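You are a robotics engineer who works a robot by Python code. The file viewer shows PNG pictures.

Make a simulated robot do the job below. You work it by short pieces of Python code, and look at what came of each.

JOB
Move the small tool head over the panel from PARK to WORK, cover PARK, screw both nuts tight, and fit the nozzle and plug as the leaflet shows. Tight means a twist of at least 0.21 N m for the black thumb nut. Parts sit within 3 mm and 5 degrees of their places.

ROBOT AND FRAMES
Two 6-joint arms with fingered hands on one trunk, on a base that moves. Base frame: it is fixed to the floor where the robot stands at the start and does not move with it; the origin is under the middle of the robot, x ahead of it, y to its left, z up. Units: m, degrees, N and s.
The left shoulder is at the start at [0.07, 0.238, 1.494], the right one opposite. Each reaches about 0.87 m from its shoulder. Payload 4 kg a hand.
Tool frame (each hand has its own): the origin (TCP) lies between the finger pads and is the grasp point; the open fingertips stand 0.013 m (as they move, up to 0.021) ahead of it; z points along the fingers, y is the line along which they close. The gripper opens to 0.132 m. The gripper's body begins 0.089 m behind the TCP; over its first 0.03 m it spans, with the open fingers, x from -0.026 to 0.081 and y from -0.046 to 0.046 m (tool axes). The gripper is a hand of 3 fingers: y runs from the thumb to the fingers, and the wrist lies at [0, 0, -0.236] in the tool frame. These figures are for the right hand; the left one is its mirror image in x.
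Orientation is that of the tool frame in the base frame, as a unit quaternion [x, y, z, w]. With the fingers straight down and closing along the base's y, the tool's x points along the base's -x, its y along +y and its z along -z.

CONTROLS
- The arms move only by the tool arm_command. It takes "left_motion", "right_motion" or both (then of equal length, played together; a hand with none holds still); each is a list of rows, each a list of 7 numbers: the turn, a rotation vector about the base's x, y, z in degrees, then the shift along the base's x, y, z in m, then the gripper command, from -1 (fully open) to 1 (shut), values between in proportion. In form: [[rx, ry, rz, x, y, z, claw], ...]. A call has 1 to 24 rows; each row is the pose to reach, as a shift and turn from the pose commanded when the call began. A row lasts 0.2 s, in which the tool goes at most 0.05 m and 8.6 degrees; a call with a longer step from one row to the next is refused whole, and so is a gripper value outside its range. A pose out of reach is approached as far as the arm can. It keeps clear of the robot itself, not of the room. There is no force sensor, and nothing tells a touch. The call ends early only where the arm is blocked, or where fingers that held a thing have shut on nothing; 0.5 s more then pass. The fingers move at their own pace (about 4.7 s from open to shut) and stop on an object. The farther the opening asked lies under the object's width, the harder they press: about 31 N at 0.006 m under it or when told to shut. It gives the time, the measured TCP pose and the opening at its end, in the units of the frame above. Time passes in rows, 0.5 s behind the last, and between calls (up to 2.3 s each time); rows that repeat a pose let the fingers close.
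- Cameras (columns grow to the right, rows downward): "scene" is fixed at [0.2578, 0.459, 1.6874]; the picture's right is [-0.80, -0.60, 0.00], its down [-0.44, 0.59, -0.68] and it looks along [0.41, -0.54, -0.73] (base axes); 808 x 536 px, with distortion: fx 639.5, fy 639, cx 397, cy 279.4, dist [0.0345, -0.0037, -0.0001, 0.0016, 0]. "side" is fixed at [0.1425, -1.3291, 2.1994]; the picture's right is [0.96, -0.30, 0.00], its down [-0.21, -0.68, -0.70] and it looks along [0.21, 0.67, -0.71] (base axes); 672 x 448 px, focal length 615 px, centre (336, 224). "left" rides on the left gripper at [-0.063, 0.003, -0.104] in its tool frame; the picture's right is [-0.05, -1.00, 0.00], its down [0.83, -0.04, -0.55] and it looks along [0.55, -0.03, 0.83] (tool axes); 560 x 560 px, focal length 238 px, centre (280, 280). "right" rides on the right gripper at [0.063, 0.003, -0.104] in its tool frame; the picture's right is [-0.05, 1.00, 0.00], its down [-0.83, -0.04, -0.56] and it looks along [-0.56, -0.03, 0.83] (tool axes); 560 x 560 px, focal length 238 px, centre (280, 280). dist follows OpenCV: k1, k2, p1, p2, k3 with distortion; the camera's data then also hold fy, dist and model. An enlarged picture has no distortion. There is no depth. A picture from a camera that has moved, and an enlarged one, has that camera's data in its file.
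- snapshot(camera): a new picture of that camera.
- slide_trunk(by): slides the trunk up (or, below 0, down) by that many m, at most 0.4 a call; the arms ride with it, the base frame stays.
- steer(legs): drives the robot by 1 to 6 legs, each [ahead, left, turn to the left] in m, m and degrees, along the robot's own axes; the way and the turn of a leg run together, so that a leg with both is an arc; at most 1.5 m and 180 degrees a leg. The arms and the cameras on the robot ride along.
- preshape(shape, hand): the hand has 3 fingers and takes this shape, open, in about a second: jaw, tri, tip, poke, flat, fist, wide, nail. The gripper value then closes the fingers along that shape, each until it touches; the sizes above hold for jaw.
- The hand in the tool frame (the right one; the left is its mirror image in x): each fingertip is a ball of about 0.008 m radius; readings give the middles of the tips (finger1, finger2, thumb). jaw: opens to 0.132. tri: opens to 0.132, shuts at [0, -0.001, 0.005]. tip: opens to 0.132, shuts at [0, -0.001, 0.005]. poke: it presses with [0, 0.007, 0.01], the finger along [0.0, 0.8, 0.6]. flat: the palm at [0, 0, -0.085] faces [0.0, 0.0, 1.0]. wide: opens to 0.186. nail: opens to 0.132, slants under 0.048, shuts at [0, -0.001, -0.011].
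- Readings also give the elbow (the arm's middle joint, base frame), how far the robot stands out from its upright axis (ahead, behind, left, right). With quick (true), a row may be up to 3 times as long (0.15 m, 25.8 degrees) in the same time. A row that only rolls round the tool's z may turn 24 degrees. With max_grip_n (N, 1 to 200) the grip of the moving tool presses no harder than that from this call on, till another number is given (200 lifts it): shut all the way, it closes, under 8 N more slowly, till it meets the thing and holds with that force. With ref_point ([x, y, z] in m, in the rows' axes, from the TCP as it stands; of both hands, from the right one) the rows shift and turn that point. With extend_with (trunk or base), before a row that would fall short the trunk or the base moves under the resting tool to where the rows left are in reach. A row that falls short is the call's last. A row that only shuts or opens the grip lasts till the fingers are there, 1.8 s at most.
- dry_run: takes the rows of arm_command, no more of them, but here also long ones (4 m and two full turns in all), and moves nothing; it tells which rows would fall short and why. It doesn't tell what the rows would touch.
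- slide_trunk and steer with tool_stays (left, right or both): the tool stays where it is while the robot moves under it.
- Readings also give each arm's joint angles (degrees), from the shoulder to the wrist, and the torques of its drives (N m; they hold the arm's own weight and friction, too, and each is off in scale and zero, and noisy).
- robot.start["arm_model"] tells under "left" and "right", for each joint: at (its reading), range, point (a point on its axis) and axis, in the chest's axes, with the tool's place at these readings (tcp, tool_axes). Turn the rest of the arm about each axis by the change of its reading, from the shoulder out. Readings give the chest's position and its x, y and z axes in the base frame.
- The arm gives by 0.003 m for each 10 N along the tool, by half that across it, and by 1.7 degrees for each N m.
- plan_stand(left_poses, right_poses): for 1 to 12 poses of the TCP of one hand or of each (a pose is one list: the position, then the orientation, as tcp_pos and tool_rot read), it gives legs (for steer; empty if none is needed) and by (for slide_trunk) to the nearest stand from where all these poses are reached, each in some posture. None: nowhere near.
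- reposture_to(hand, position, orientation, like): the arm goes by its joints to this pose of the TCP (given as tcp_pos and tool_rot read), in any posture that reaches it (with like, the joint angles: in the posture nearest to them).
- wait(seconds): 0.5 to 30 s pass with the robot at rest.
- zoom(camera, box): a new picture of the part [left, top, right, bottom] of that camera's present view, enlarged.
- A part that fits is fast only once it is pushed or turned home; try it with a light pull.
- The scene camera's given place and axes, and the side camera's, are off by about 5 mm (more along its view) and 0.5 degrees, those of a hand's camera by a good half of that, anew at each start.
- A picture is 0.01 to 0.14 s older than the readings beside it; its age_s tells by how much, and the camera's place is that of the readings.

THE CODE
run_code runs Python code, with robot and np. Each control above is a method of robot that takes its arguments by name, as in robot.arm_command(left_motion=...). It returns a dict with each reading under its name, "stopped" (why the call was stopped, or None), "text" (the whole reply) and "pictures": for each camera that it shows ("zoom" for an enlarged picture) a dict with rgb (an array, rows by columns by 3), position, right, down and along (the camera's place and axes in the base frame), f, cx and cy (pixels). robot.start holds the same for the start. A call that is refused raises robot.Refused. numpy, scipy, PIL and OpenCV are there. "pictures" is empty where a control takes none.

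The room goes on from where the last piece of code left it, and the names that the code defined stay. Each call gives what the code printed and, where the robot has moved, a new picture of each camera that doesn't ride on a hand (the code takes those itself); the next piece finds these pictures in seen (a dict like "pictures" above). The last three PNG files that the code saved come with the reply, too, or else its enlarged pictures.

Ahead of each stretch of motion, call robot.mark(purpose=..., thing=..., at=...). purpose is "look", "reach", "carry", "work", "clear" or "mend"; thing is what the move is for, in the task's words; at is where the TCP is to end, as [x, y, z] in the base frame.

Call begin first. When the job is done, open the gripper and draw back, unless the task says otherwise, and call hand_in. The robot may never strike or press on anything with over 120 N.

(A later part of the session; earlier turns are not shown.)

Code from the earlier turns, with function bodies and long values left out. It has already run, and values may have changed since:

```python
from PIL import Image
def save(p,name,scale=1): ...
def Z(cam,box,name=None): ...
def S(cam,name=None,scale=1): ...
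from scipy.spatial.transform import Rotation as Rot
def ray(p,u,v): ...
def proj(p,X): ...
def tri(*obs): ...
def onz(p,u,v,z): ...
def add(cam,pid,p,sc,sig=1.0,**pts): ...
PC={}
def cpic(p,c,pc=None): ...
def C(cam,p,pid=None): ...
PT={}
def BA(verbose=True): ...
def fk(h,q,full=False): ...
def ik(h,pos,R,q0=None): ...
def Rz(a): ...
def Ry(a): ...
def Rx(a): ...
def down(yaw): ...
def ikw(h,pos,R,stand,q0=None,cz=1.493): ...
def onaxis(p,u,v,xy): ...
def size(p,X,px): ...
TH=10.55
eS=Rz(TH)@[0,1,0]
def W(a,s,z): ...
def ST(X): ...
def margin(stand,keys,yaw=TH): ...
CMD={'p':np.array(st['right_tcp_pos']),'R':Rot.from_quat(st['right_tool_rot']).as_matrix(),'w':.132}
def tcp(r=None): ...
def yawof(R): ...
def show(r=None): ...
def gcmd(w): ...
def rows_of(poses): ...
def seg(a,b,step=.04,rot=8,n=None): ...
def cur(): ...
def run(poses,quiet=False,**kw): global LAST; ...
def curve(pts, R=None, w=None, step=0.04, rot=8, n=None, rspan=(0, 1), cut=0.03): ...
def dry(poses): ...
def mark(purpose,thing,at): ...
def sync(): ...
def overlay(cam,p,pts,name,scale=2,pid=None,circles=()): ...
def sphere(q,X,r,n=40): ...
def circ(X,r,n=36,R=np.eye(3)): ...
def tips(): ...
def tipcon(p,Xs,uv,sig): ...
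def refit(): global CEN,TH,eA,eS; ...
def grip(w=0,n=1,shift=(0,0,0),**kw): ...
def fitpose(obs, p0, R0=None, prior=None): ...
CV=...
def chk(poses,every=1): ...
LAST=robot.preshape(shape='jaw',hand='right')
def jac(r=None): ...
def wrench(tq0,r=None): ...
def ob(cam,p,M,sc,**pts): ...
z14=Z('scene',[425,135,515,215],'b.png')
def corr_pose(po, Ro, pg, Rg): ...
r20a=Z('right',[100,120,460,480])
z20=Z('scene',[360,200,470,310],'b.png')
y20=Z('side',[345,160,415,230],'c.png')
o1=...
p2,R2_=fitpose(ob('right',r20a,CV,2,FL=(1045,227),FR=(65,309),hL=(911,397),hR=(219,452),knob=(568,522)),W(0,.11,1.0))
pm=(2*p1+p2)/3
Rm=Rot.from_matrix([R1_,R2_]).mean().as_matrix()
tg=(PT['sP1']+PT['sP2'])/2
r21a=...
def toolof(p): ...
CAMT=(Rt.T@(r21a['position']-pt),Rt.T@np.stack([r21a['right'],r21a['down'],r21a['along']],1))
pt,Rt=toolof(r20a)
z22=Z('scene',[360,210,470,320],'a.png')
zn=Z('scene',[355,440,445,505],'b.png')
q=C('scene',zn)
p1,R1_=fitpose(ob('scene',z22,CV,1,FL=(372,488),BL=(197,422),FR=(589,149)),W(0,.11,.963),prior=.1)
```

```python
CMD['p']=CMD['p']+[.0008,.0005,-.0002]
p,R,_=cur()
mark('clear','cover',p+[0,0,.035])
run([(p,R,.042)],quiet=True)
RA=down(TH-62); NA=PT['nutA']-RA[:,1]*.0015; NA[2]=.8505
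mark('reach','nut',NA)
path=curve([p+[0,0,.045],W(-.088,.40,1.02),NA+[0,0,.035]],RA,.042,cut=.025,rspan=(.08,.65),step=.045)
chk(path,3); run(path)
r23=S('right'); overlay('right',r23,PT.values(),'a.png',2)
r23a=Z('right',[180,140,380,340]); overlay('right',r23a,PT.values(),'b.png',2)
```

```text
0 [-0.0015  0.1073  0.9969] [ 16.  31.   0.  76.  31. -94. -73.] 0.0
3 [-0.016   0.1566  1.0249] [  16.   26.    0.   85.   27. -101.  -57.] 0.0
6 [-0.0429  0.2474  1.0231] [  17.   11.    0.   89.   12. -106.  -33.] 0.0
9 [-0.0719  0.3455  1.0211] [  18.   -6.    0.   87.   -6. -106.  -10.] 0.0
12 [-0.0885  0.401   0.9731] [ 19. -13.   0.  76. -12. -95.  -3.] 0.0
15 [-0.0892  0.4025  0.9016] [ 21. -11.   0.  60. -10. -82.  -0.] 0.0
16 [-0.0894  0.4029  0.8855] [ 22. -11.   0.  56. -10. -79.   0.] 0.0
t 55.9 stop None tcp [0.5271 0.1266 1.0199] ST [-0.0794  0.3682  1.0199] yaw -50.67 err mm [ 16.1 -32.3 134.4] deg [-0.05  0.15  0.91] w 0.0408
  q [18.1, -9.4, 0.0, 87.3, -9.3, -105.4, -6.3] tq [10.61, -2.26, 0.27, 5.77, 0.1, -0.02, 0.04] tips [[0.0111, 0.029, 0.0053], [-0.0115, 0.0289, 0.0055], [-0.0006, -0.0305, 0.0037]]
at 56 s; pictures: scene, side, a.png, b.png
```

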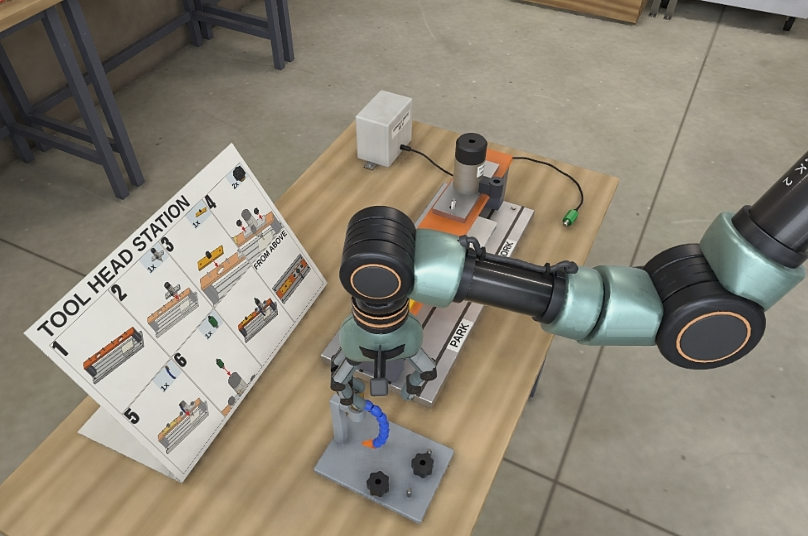

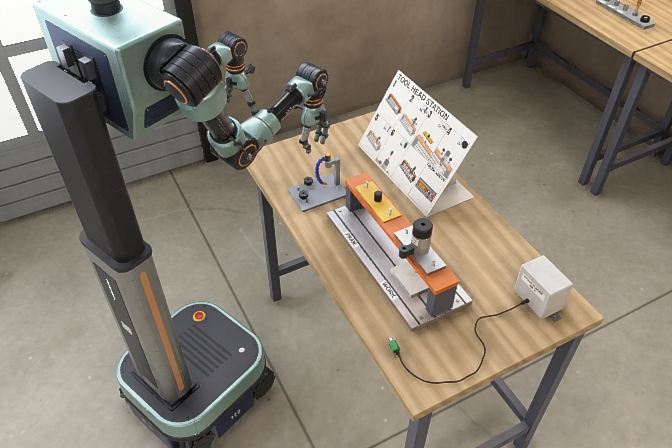

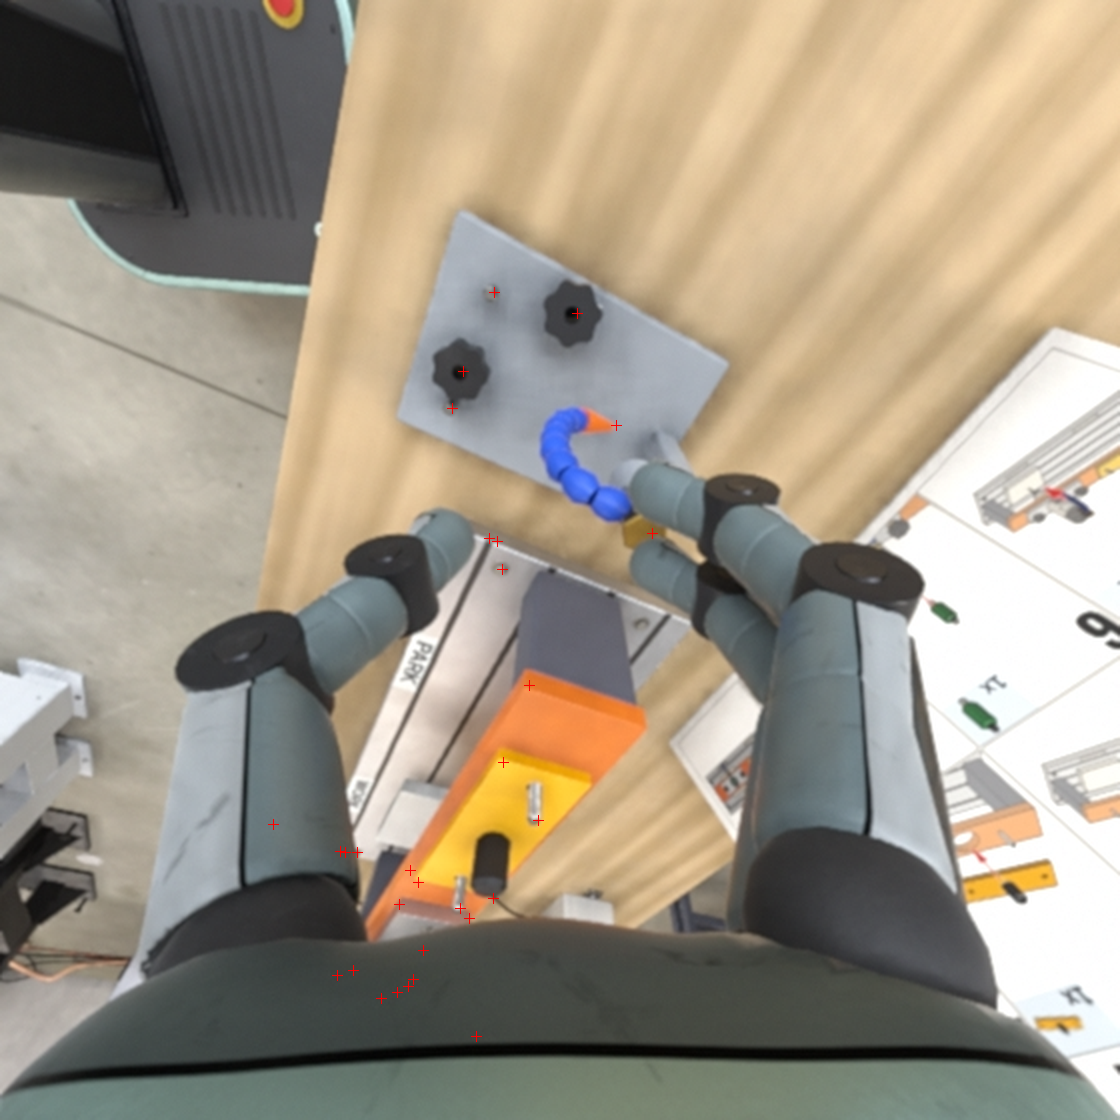

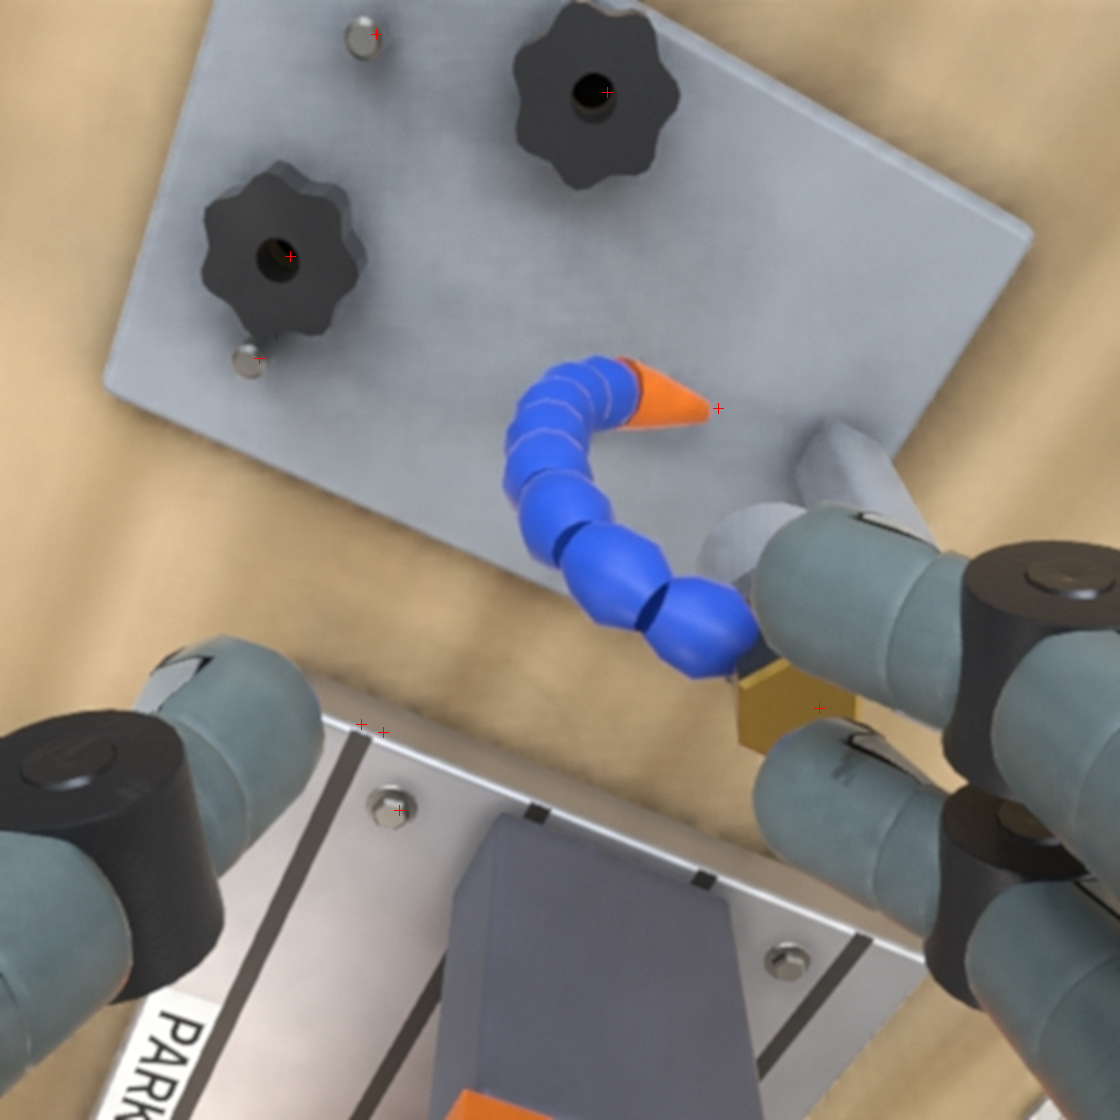

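```python
print(LAST['text'])
sync()
dry(curve([W(-.089,.403,1.0),NA+[0,0,.035]],RA,.042))
dry(curve([W(-.11,.36,.9),NA],RA,.042))
```

```text
clock: 55.9
left_tcp_pos: [0.3537, 0.4283, 0.9866]
left_tool_rot: [-0.282, 0.959, 0.0, -0.001]
left_gripper_width: 0.132
left_shape: jaw
left_fingertips: [[-0.0121, 0.0741, 0.005], [0.0122, 0.0734, 0.0056], [-0.0003, -0.075, 0.0042]]
left_joint angles: [20.7, -9.3, 0.0, 77.3, -8.8, -98.1, 92.1]
left_joint torques: [12.48, -2.11, 0.06, 6.66, 0.02, 0.11, -0.03]
left_elbow: [0.078, 0.2686, 1.2072]
right_tcp_pos: [0.5271, 0.1266, 1.0199]
right_tool_rot: [0.428, 0.904, -0.001, -0.001]
right_gripper_width: 0.0408
right_shape: jaw
right_fingertips: [[0.0111, 0.029, 0.0053], [-0.0115, 0.0289, 0.0055], [-0.0006, -0.0305, 0.0037]]
right_joint angles: [18.1, -9.4, 0.0, 87.3, -9.3, -105.4, -6.3]
right_joint torques: [10.61, -2.26, 0.27, 5.77, 0.1, -0.02, 0.04]
right_elbow: [0.2649, -0.0524, 1.2027]
right hand out of reach, approached as far as the arm can: row 11 (row 11: the arm would meet the robot's body; short by 0.008 m and 1.0 degrees)
right joints allow a turn about the tool's z of: [170.0, -160.0]
trunk travel left (down, up): [-0.94, 0.0]
robot x, y, heading: [0.0046, 0.0005, 32.9]
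stands out: [0.616, 0.256, 0.301, 0.301]
chest position: [0.0042, 0.0023, 1.4943]
chest axes: [[0.8417, 0.54, -0.0026], [-0.54, 0.8417, 0.0], [0.0022, 0.0014, 1.0]]
right hand would fall short: row 1, 2, 3, 4, 5 (row 1: the arm would meet the robot's body; short by 0.022 m and 0.0 degrees; no clear posture reaches the last pose from here; it does with the base 0.071 m ahead and 0.071 to the left; it does with the tool turned by [12.0, 9.0, 0.0] degrees about the base axes; with extend_with the robot looks for a place from which the rows are in reach)
right fingertips at the last pose, as now bent (base frame): [[0.526, 0.187, 0.881], [0.541, 0.168, 0.881], [0.487, 0.141, 0.882]]
every row is in reach
right fingertips at the last pose, as now bent (base frame): [[0.526, 0.187, 0.846], [0.541, 0.168, 0.846], [0.487, 0.141, 0.847]]
at 56 s; pictures: scene, side
```

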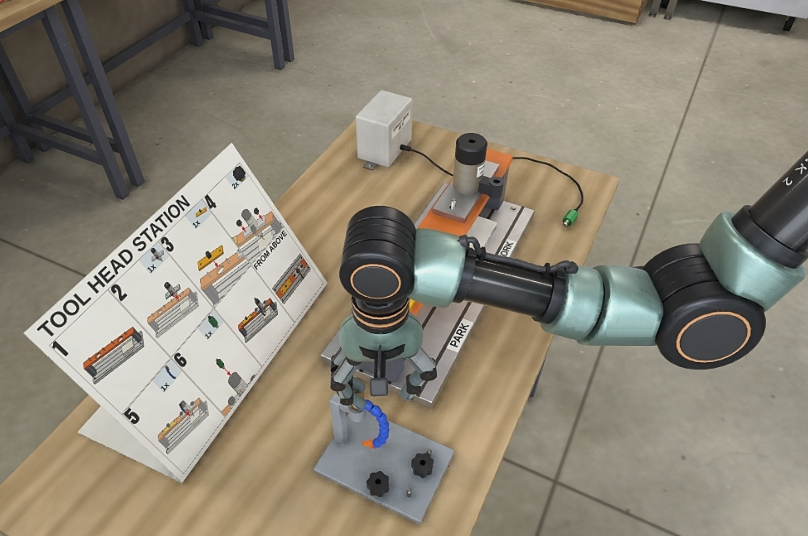

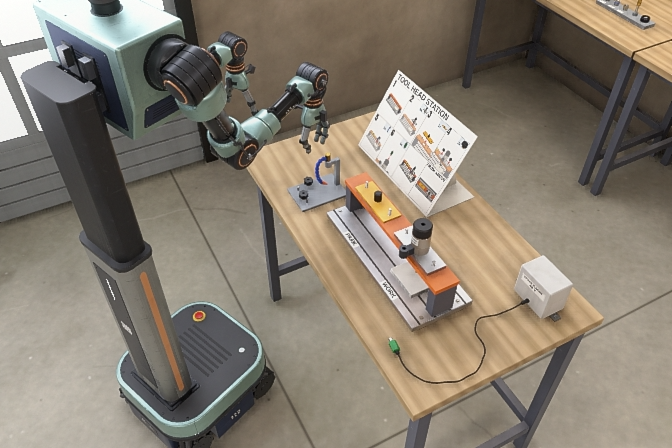

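```python
def run(poses,quiet=False,**kw):
    global LAST
    for i in range(0,len(poses),24):
        ch=poses[i:i+24]
        r=robot.arm_command(right_motion=rows_of(ch),**kw); LAST=r
        CMD.update(p=np.array(ch[-1][0]),R=ch[-1][1],w=ch[-1][2])
        if r['stopped'] or 'out of reach' in r['text']:
            print([l for l in r['text'].split('\n') if 'row' in l]); sync(); show(); raise RuntimeError('short')
    if not quiet: show()
    return r
FW=np.array(LAST['chest axes'][0])
def lean(path,f):
    return [(p,Rot.from_rotvec(FW*np.radians(f(p))).as_matrix()@R,w) for p,R,w in path]
fl=lambda p: np.interp(p[2],[.8505,.98],[0,8])*np.interp(ST(p)[1],[.365,.395],[0,1])
path=lean(curve([W(-.089,.403,1.0),NA+[0,0,.03]],RA,.042,step=.03),fl)
chk(path); dry(path)
r24=S('right')
r24a=Z('right',[190,120,390,320]); overlay('right',r24a,PT.values(),'a.png',2)
r24b=Z('right',[200,320,350,470]); overlay('right',r24b,PT.values(),'b.png',2)
print(r23a['age_s'],r24a['age_s'],r23a['position'],r24a['position'],r23a['along'],r24a['along'])
```

```text
0 [-0.083   0.3813  1.0124] [  19.   -8.    0.   85.   -4. -103.   -5.] 0.0
1 [-0.0876  0.3979  0.9984] [  19.   -8.    0.   82.    0. -100.   -4.] 0.0
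2 [-0.0891  0.403   0.9729] [ 19.  -9.   0.  77.  -1. -96.  -4.] 0.0
3 [-0.0892  0.4029  0.945 ] [ 19.  -9.   0.  72.  -3. -91.  -3.] 0.0
4 [-0.0892  0.4029  0.9185] [ 20.  -9.   0.  66.  -5. -86.  -2.] 0.0
5 [-0.0893  0.4029  0.8961] [ 21. -10.   0.  60.  -6. -81.  -1.] 0.0
6 [-0.0894  0.4029  0.8805] [ 22. -10.   0.  55.  -7. -78.  -1.] 0.0
every row is in reach
right fingertips at the last pose, as now bent (base frame): [[0.526, 0.187, 0.876], [0.541, 0.169, 0.876], [0.487, 0.141, 0.877]]
0.038 0.038 [0.4879 0.1759 1.1253] [0.4879 0.1759 1.1253] [ 0.3288 -0.4468 -0.832 ] [ 0.3288 -0.4468 -0.832 ]
at 56 s; pictures: scene, side, a.png, b.png
```

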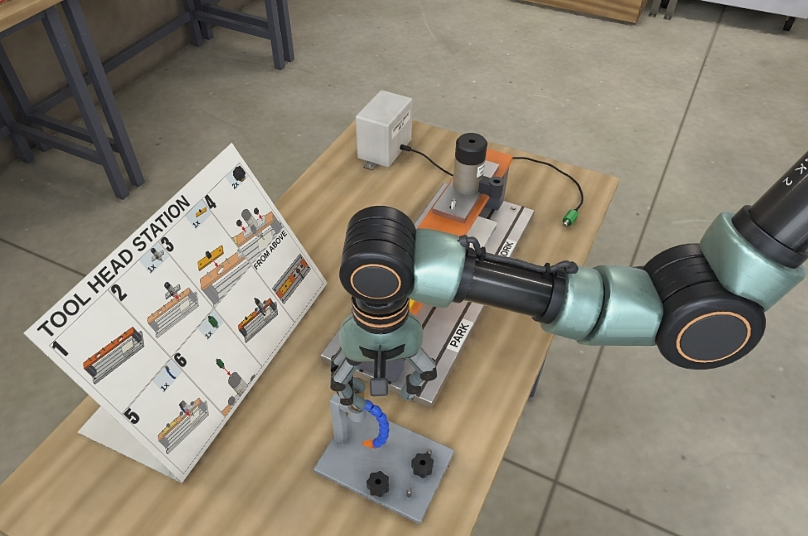

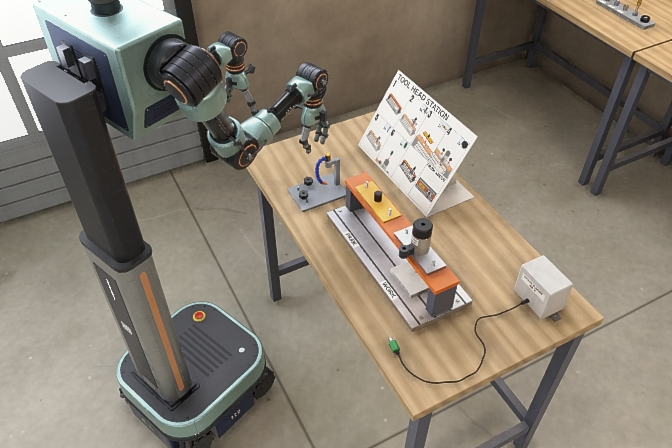

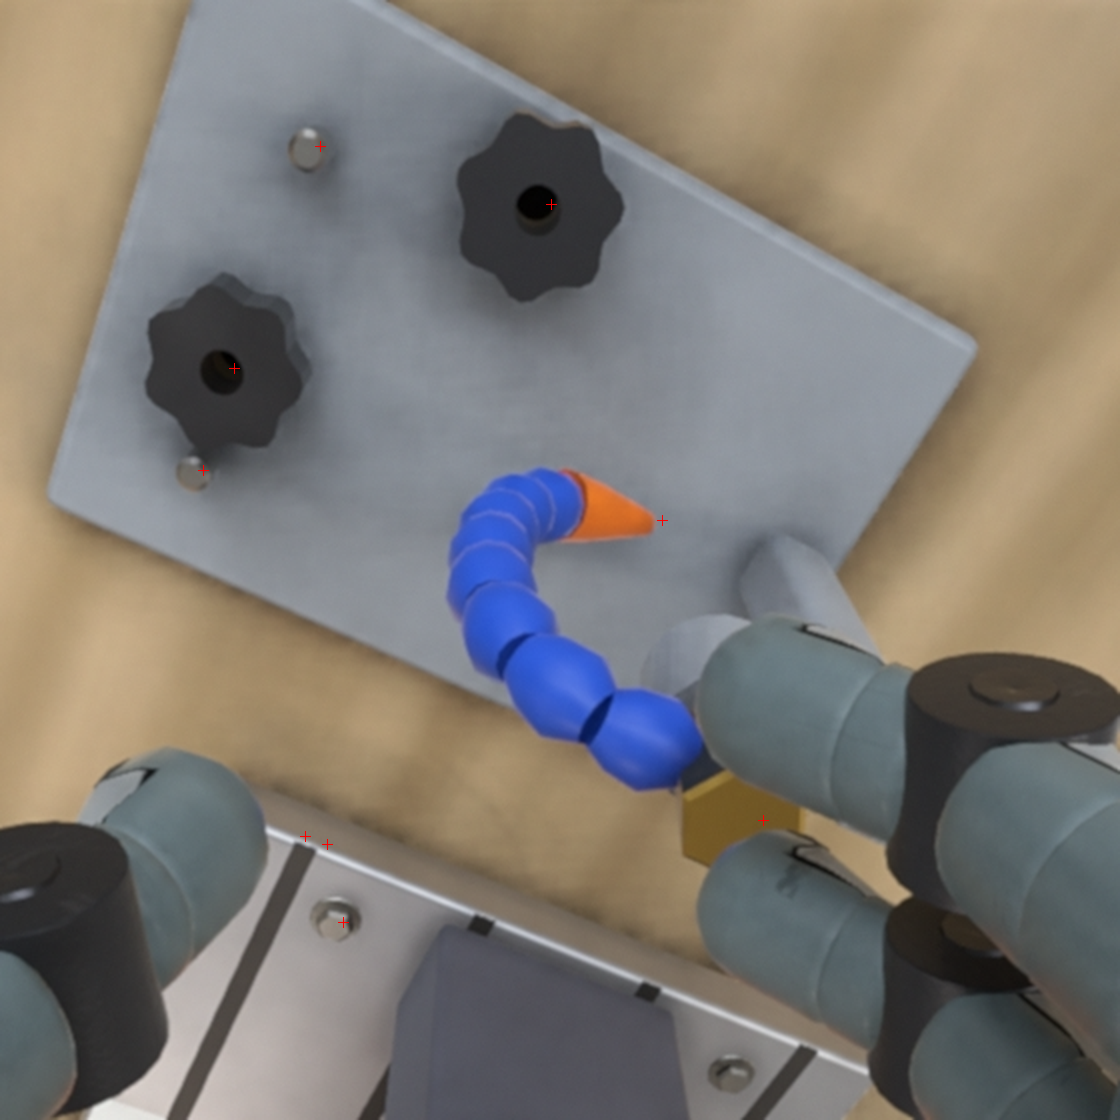

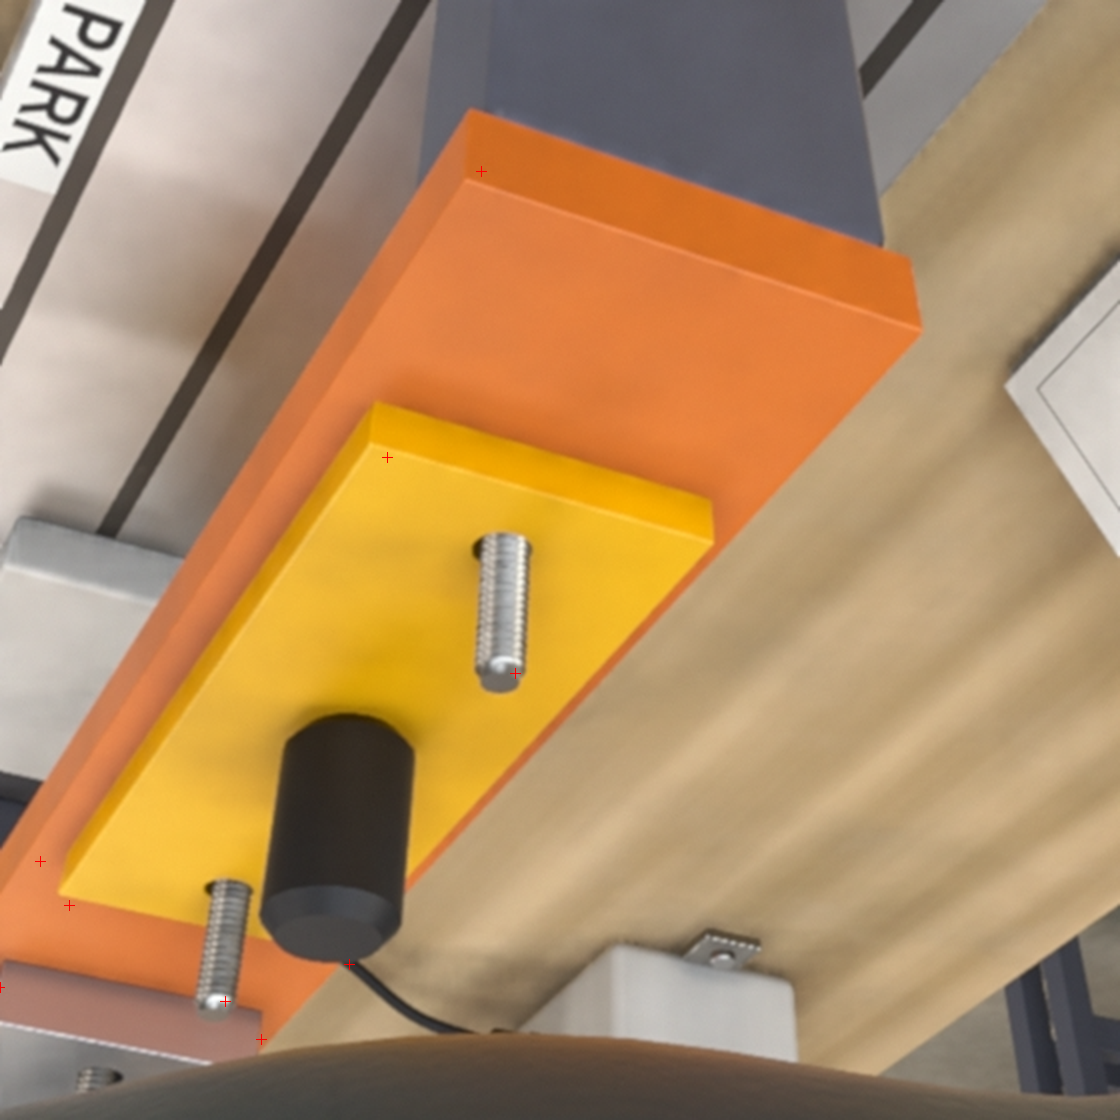

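```python
mark('reach','nut',NA)
run(path)
r25a=Z('right',[130,110,430,410]); overlay('right',r25a,PT.values(),'a.png',2); print(r25a['age_s'])
z25=Z('scene',[310,380,450,520]); overlay('scene',z25,tips(),'b.png',1.3)
y25=Z('side',[275,130,365,215],'c.png')
```

```text
t 58.3 stop None tcp [0.5115 0.1605 0.8804] ST [-0.0886  0.4044  0.8804] yaw -51.54 err mm [ 0.5  1.6 -0.1] deg [-0.08 -0.32  0.04] w 0.0408
  q [21.1, -9.9, 0.0, 56.8, -7.8, -77.8, -0.6] tq [11.48, -2.98, 0.19, 4.94, 0.18, -0.06, 0.02] tips [[0.0111, 0.029, 0.0053], [-0.0115, 0.0289, 0.0055], [-0.0006, -0.0305, 0.0037]]
0.051
at 58 s; pictures: scene, side, a.png, b.png, c.png
```

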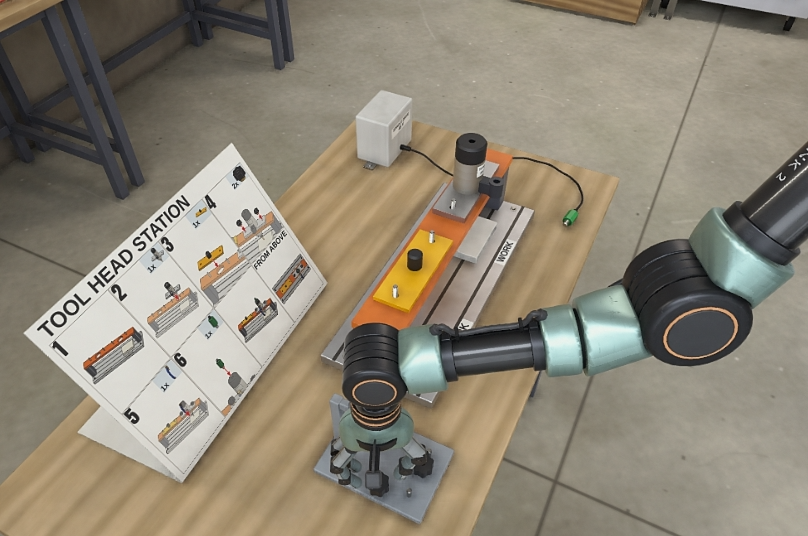

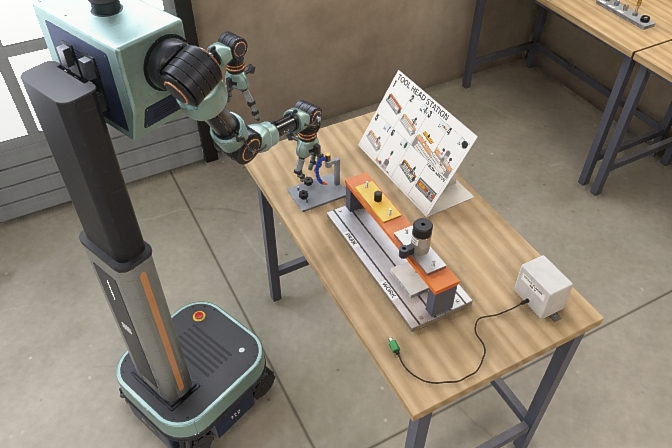

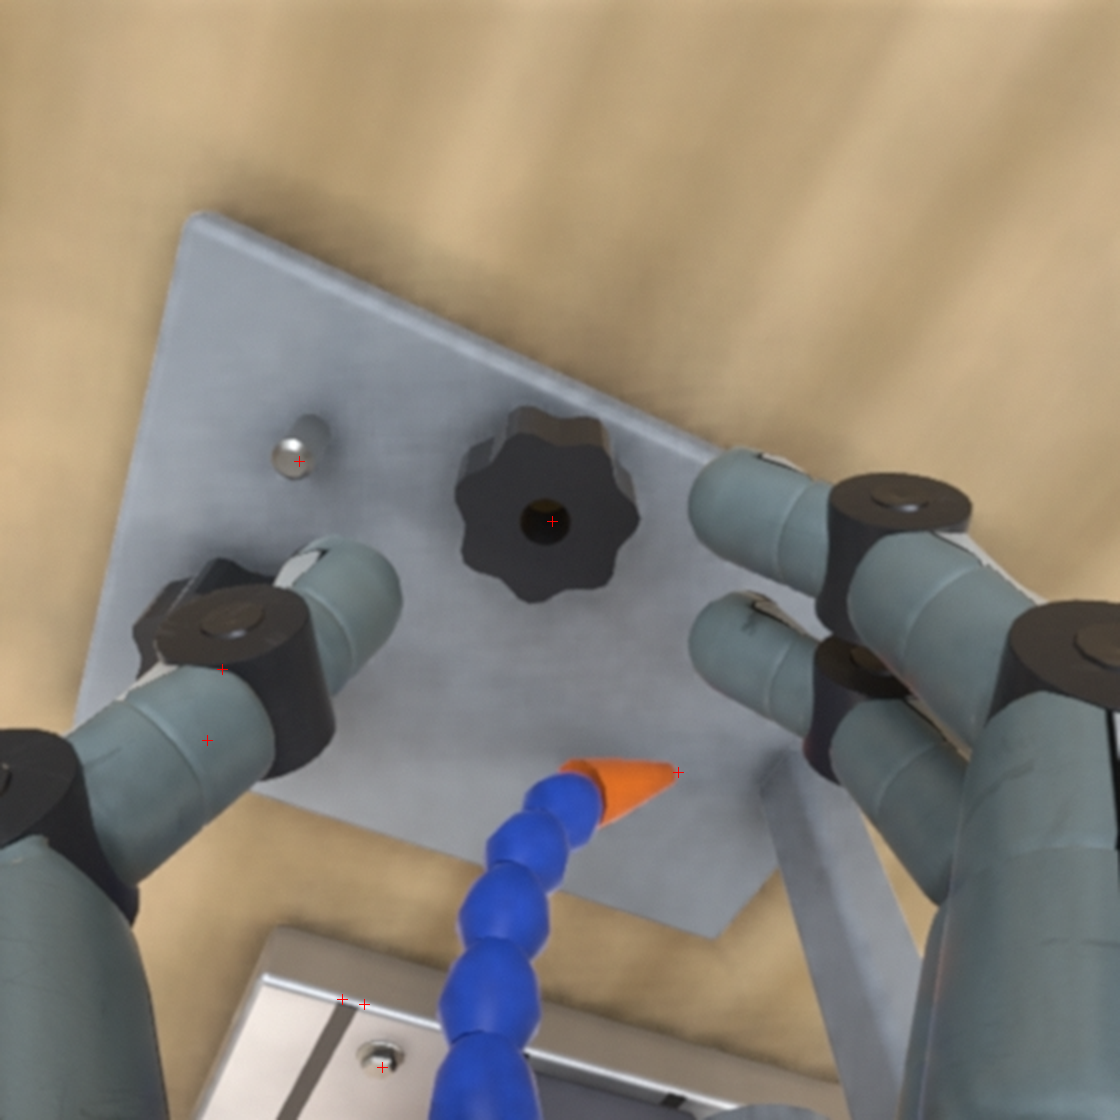

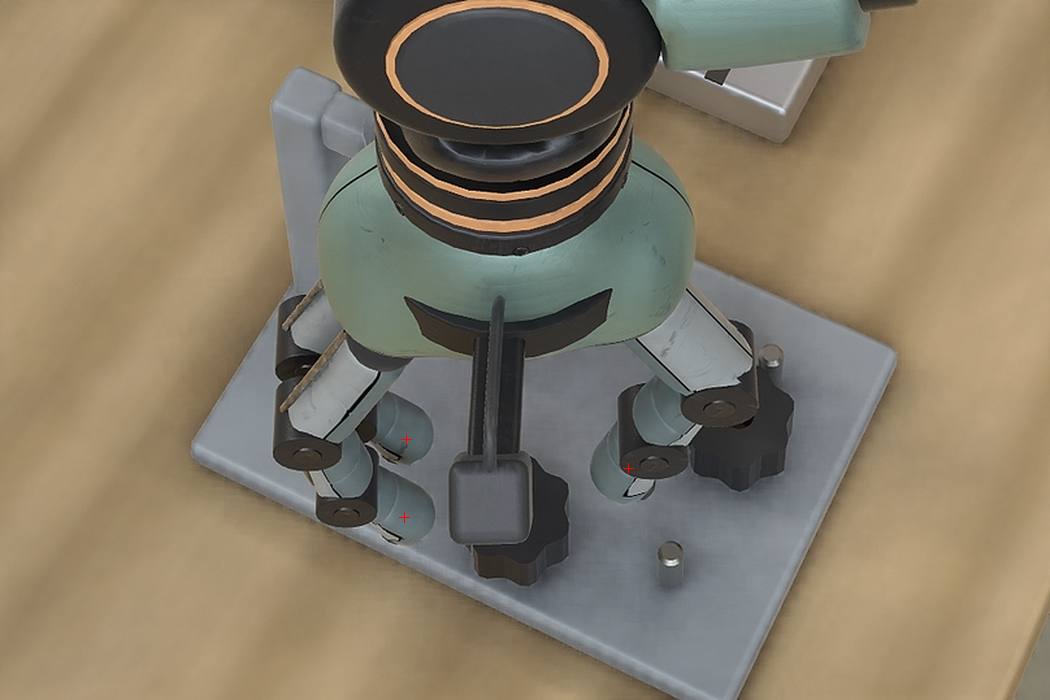

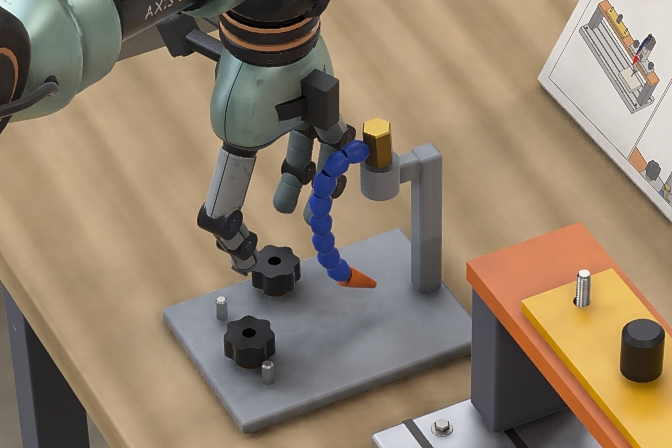

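```python
add('right','R24',r24a,2,nutA=(538,206),nutB=(222,373),pegA=(306,150),pegB=(191,474),boltP=(334,925))
add('right','R24',r24b,2,beamFL=(467,177),sP1=(499,680),sP2=(213,1011))
add('right','R25',r25a,2,nutA=(545,522),pegA=(292,460),boltP=(380,1066))
BA(verbose=['nutA','nutB','sW1','sW2','hex0']); refit()
for k,v in PC.items(): print(k,np.degrees(v[:3]).round(2),(v[3:]*1000).round(1))
pt,Rt=tcp()
def onplane(q,u,v,p0,n):
    o,d=ray(q,u,v); return o+d*((p0-o)@n)/(d@n)
X=onplane(C('side',y25),333,120,pt,Rt[:,1]); print('box',Rt.T@(X-pt),ST(X))
for uv in ((356,151),(337,164),(325,184),(321,205),(321,225),(324,243),(330,259),(340,272)):
    print(ST(onplane(C('side',y25),*uv,PT['hex0'],eS)))
X=onz(C('right',r25a),545/2,522/2,PT['nutA'][2]); print(ST(X),ST(PT['nutA']))
```

```text
cost 42.32703592113222 372 162
scene [-0.1022  0.0826 -0.1667] [1.9004 0.8067 0.2567]
side [ 0.0417  0.0373 -0.025 ] [ 1.1965  2.3307 -0.6479]
left [ 0.1131 -0.1092 -0.1145] [-0.1343  0.3667 -3.1619]
right [ 0.1337 -0.0033 -0.008 ] [ 1.9728 -0.7479 -4.4229]
hex0 [0.5688 0.1261 0.9728] [0.5 0.5 1. ]
nutA [0.5108 0.1595 0.8536] [0.6 0.5 1. ]
nutB [0.4785 0.0996 0.8535] [0.6 0.6 0.9]
sW1 [ 0.6791 -0.2642  0.9846] [0.6 0.4 0.9]
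sW2 [ 0.703  -0.3939  0.9846] [0.7 0.5 0.9]
TH 10.50510019674486 CEN [ 0.671  -0.2211  0.    ] zstud 0.9846378292210562
L0 [ 0.02 -0.01  0.  ] [0.  0.  0.1]
R0 [-0.    0.01 -0.02] [-0.2 -0.2  0.1]
R1 [-0.07 -0.03 -0.01] [ 0.3 -0.   0.3]
R2 [ 0.02 -0.04  0.02] [ 0.3  0.3 -0. ]
R3 [-0.01  0.02  0.04] [-0.2  0.1 -0.4]
R7 [-0.    0.06 -0.02] [-0.5 -0.4  0. ]
R24 [ 0.11 -0.05  0.02] [ 0.4  0.3 -0.3]
R25 [-0.04  0.   -0.02] [-0.1 -0.1  0.2]
box [-0.0454 -0.     -0.1082] [-0.0652  0.3613  0.9873]
[-0.051   0.3601  0.9592]
[-0.0639  0.3601  0.9541]
[-0.0722  0.3601  0.9418]
[-0.0752  0.3601  0.9265]
[-0.0756  0.3601  0.9108]
[-0.0739  0.3601  0.8957]
[-0.0701  0.3601  0.8812]
[-0.0635  0.3601  0.8678]
[-0.0879  0.4035  0.8536] [-0.0881  0.4035  0.8536]
at 58 s; pictures: none, as the robot has not moved
```

```python
y26=Z('side',[295,130,345,180]); 
def boxpts(x0,x1,y,z0,z1): return [pt+Rt@np.array([a,b,c]) for a in(x0,x1) for b in(-y,y) for c in(z0,z1)]
overlay('side',y26,[],'a.png',1.5)
print(proj(C('side',y26),boxpts(-.045,-.035,.012,-.119,-.145))*1.5)
save(z20,'b.png'); zq=z14; save(z22,'b.png')
im=Image.fromarray(robot.start['pictures']['scene']['rgb']).crop((470,70,590,160)).resize((960,720),Image.LANCZOS); im.save('b.png')
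```

```text
[[465.0293 296.784 ]
 [464.7474 208.7921]
 [525.161  242.456 ]
 [525.4788 154.5638]
 [429.7483 280.4492]
 [429.1144 192.4689]
 [490.0161 226.3447]
 [489.9847 138.466 ]]
at 58 s; pictures: a.png, b.png
```

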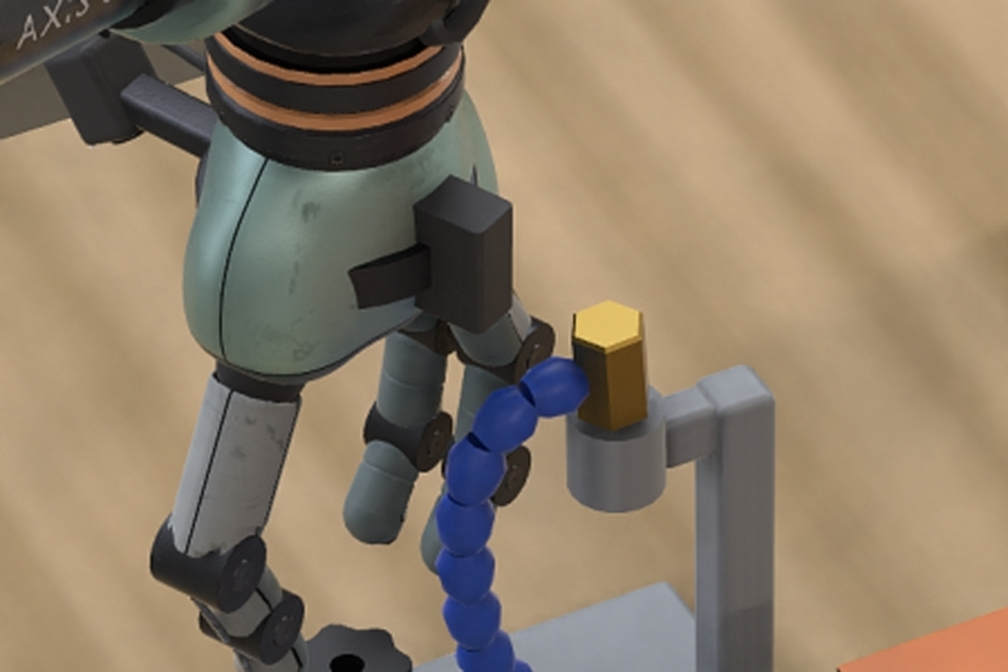

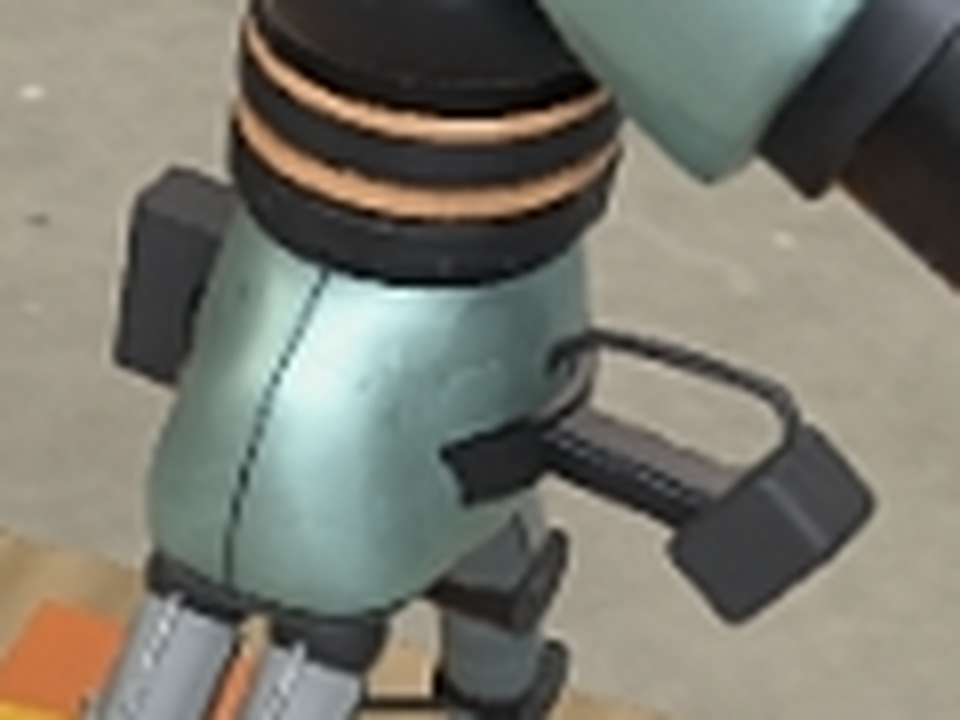

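```python
RA=down(TH-68); NA=PT['nutA']-RA[:,1]*.0012; NA[2]=.8522
CMD['p']=CMD['p']+[.0004,.001,0]
path=seg(cur(),(NA,RA,.037),n=4)
mark('reach','nut',NA); dry(path); run(path)
r27a=Z('right',[180,200,380,400]); overlay('right',r27a,[PT['nutA']],'a.png',2)
y27=Z('side',[285,140,345,200],'b.png')
```

```text
every row is in reach
right fingertips at the last pose, as now bent (base frame): [[0.527, 0.184, 0.848], [0.54, 0.164, 0.848], [0.484, 0.142, 0.848]]
t 59.7 stop None tcp [0.5097 0.1592 0.854 ] ST [-0.0893  0.4034  0.854 ] yaw -57.49 err mm [-0.1  0.4  1.8] deg [ 0.05 -0.16  0.01] w 0.0368
  q [23.5, -10.0, 0.0, 47.8, -9.8, -71.6, 7.3] tq [11.11, -3.6, 0.08, 5.36, 0.08, -0.11, 0.02] tips [[0.012, 0.0262, 0.0048], [-0.0121, 0.0256, 0.0047], [-0.0001, -0.0274, 0.0035]]
at 60 s; pictures: scene, side, a.png, b.png
```

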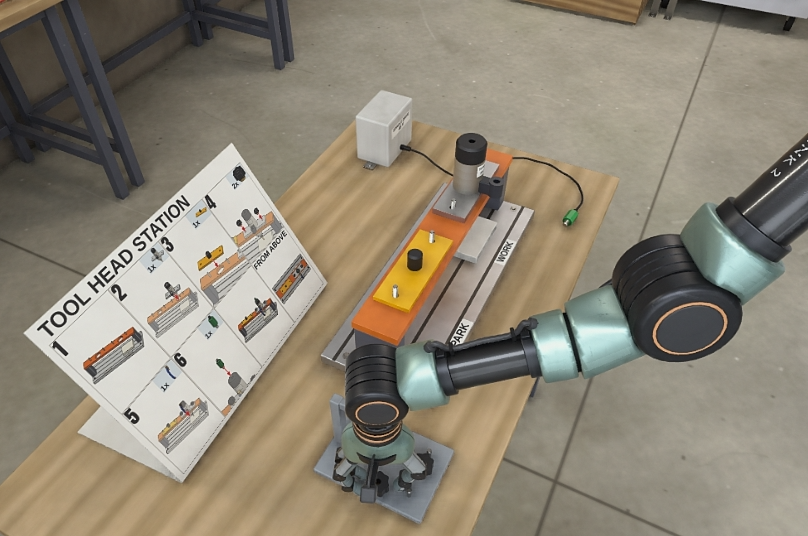

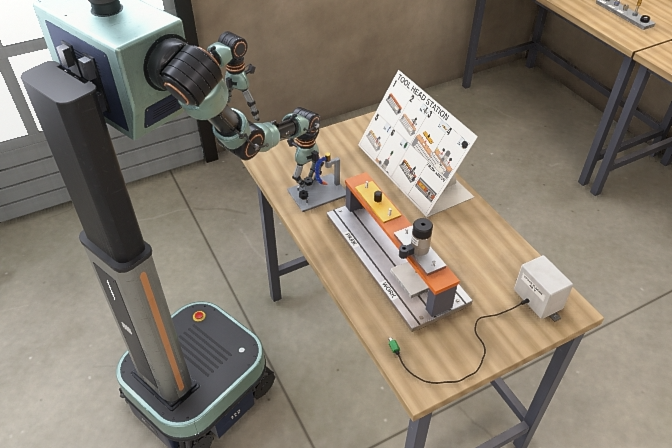

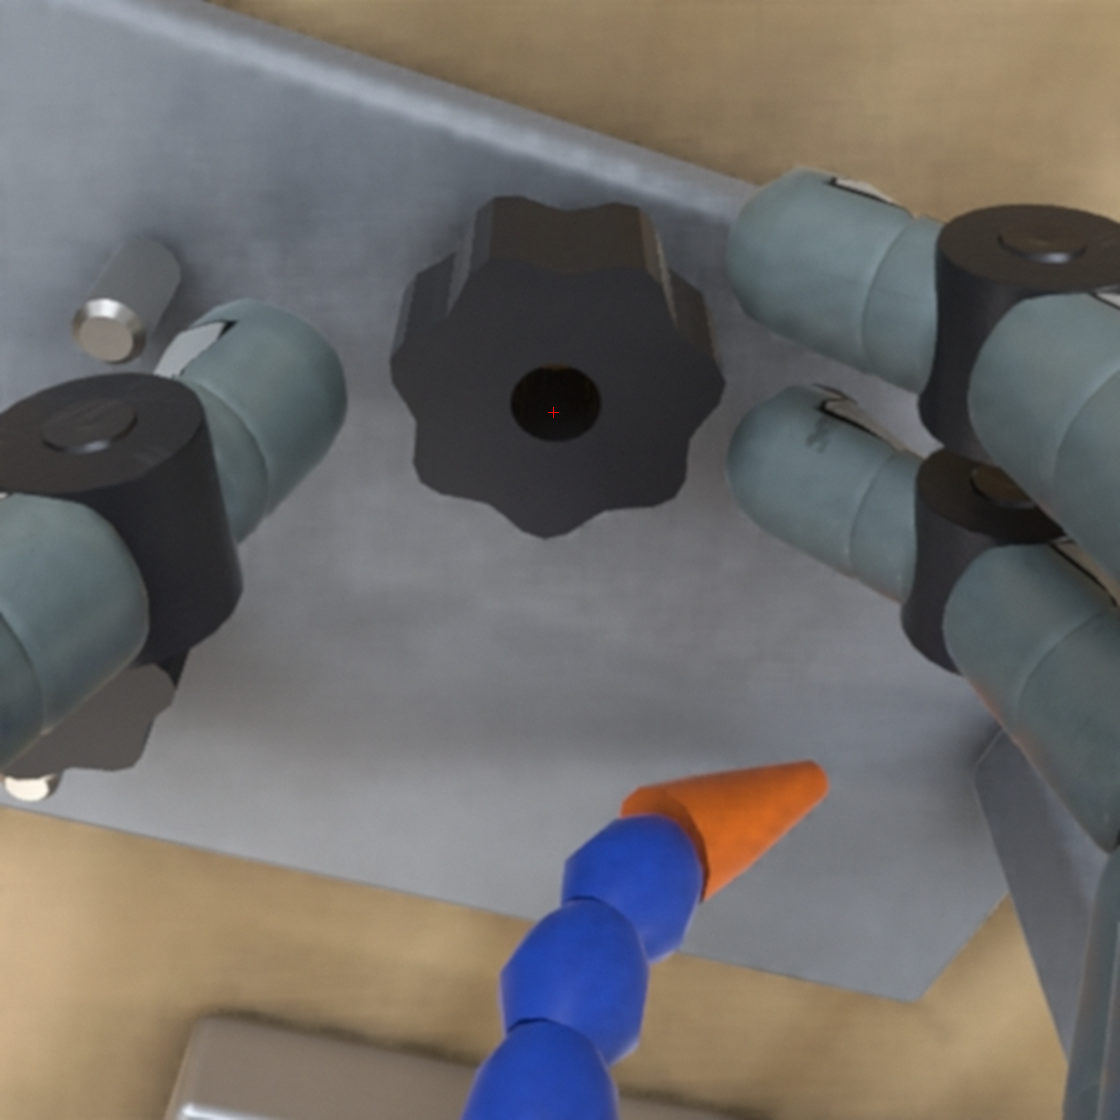

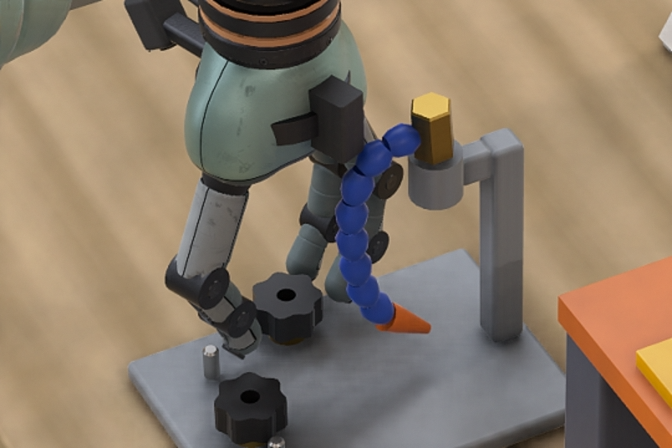

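```python
print(proj(C('side',y27),[PT['hex0'],PT['tip0'],PT['nutA']]))
print(proj(C('right',r27a),[PT['tip0'],PT['pegA']])*2)
pt,Rt=tcp()
for P_ in boxpts(-.045,-.028,.007,-.108,-.14): print(ST(P_),proj(C('side',y27),P_))
y28=Z('side',[305,145,335,170],'a.png')
```

```text
[[430.5772 104.5661]
 [429.9465 328.6578]
 [285.7746 294.5007]]
[[819.9532 784.2478]
 [104.1167 344.9587]]
[-0.0792  0.359   0.962 ] [342.99   155.4214]
[-0.0793  0.359   0.994 ] [341.0769  95.78  ]
[-0.0662  0.3643  0.9621] [364.9993 139.1628]
[-0.0663  0.3642  0.9941] [363.3558  79.5607]
[-0.0856  0.3748  0.962 ] [312.8441 138.7777]
[-0.0857  0.3748  0.994 ] [310.5799  79.1783]
[-0.0726  0.38    0.962 ] [334.8821 122.6475]
[-0.0727  0.38    0.994 ] [332.888   63.0885]
at 60 s; pictures: a.png
```

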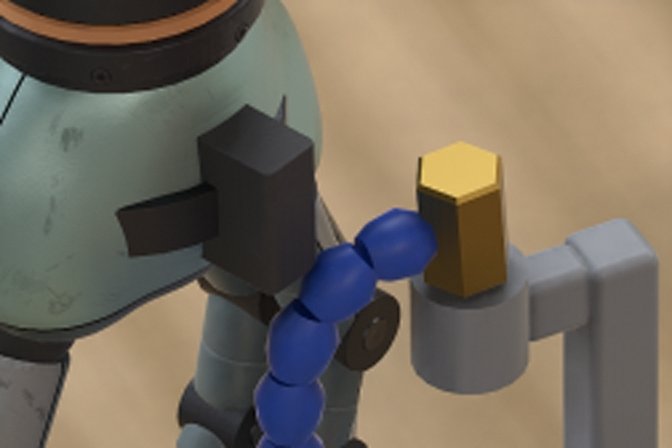

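```python
grip(.018,7,shift=Rt[:,0]*.0006+[0,0,-.0013])
r29a=Z('right',[180,200,380,400]); overlay('right',r29a,[PT['nutA']],'a.png',2)
```

```text
t 61.1 stop None tcp [0.5094 0.1594 0.8511] ST [-0.0895  0.4036  0.8511] yaw -57.49 err mm [-0.1  0.1  0.2] deg [ 0.05 -0.16  0.01] w 0.025
  q [23.7, -10.0, 0.0, 47.1, -9.7, -71.2, 7.3] tq [11.73, -2.97, 0.31, 5.11, 0.03, 0.02, 0.05] tips [[0.0113, 0.0173, 0.0053], [-0.0119, 0.0193, 0.005], [-0.0008, -0.0189, 0.0027]]
at 61 s; pictures: scene, side, a.png
```

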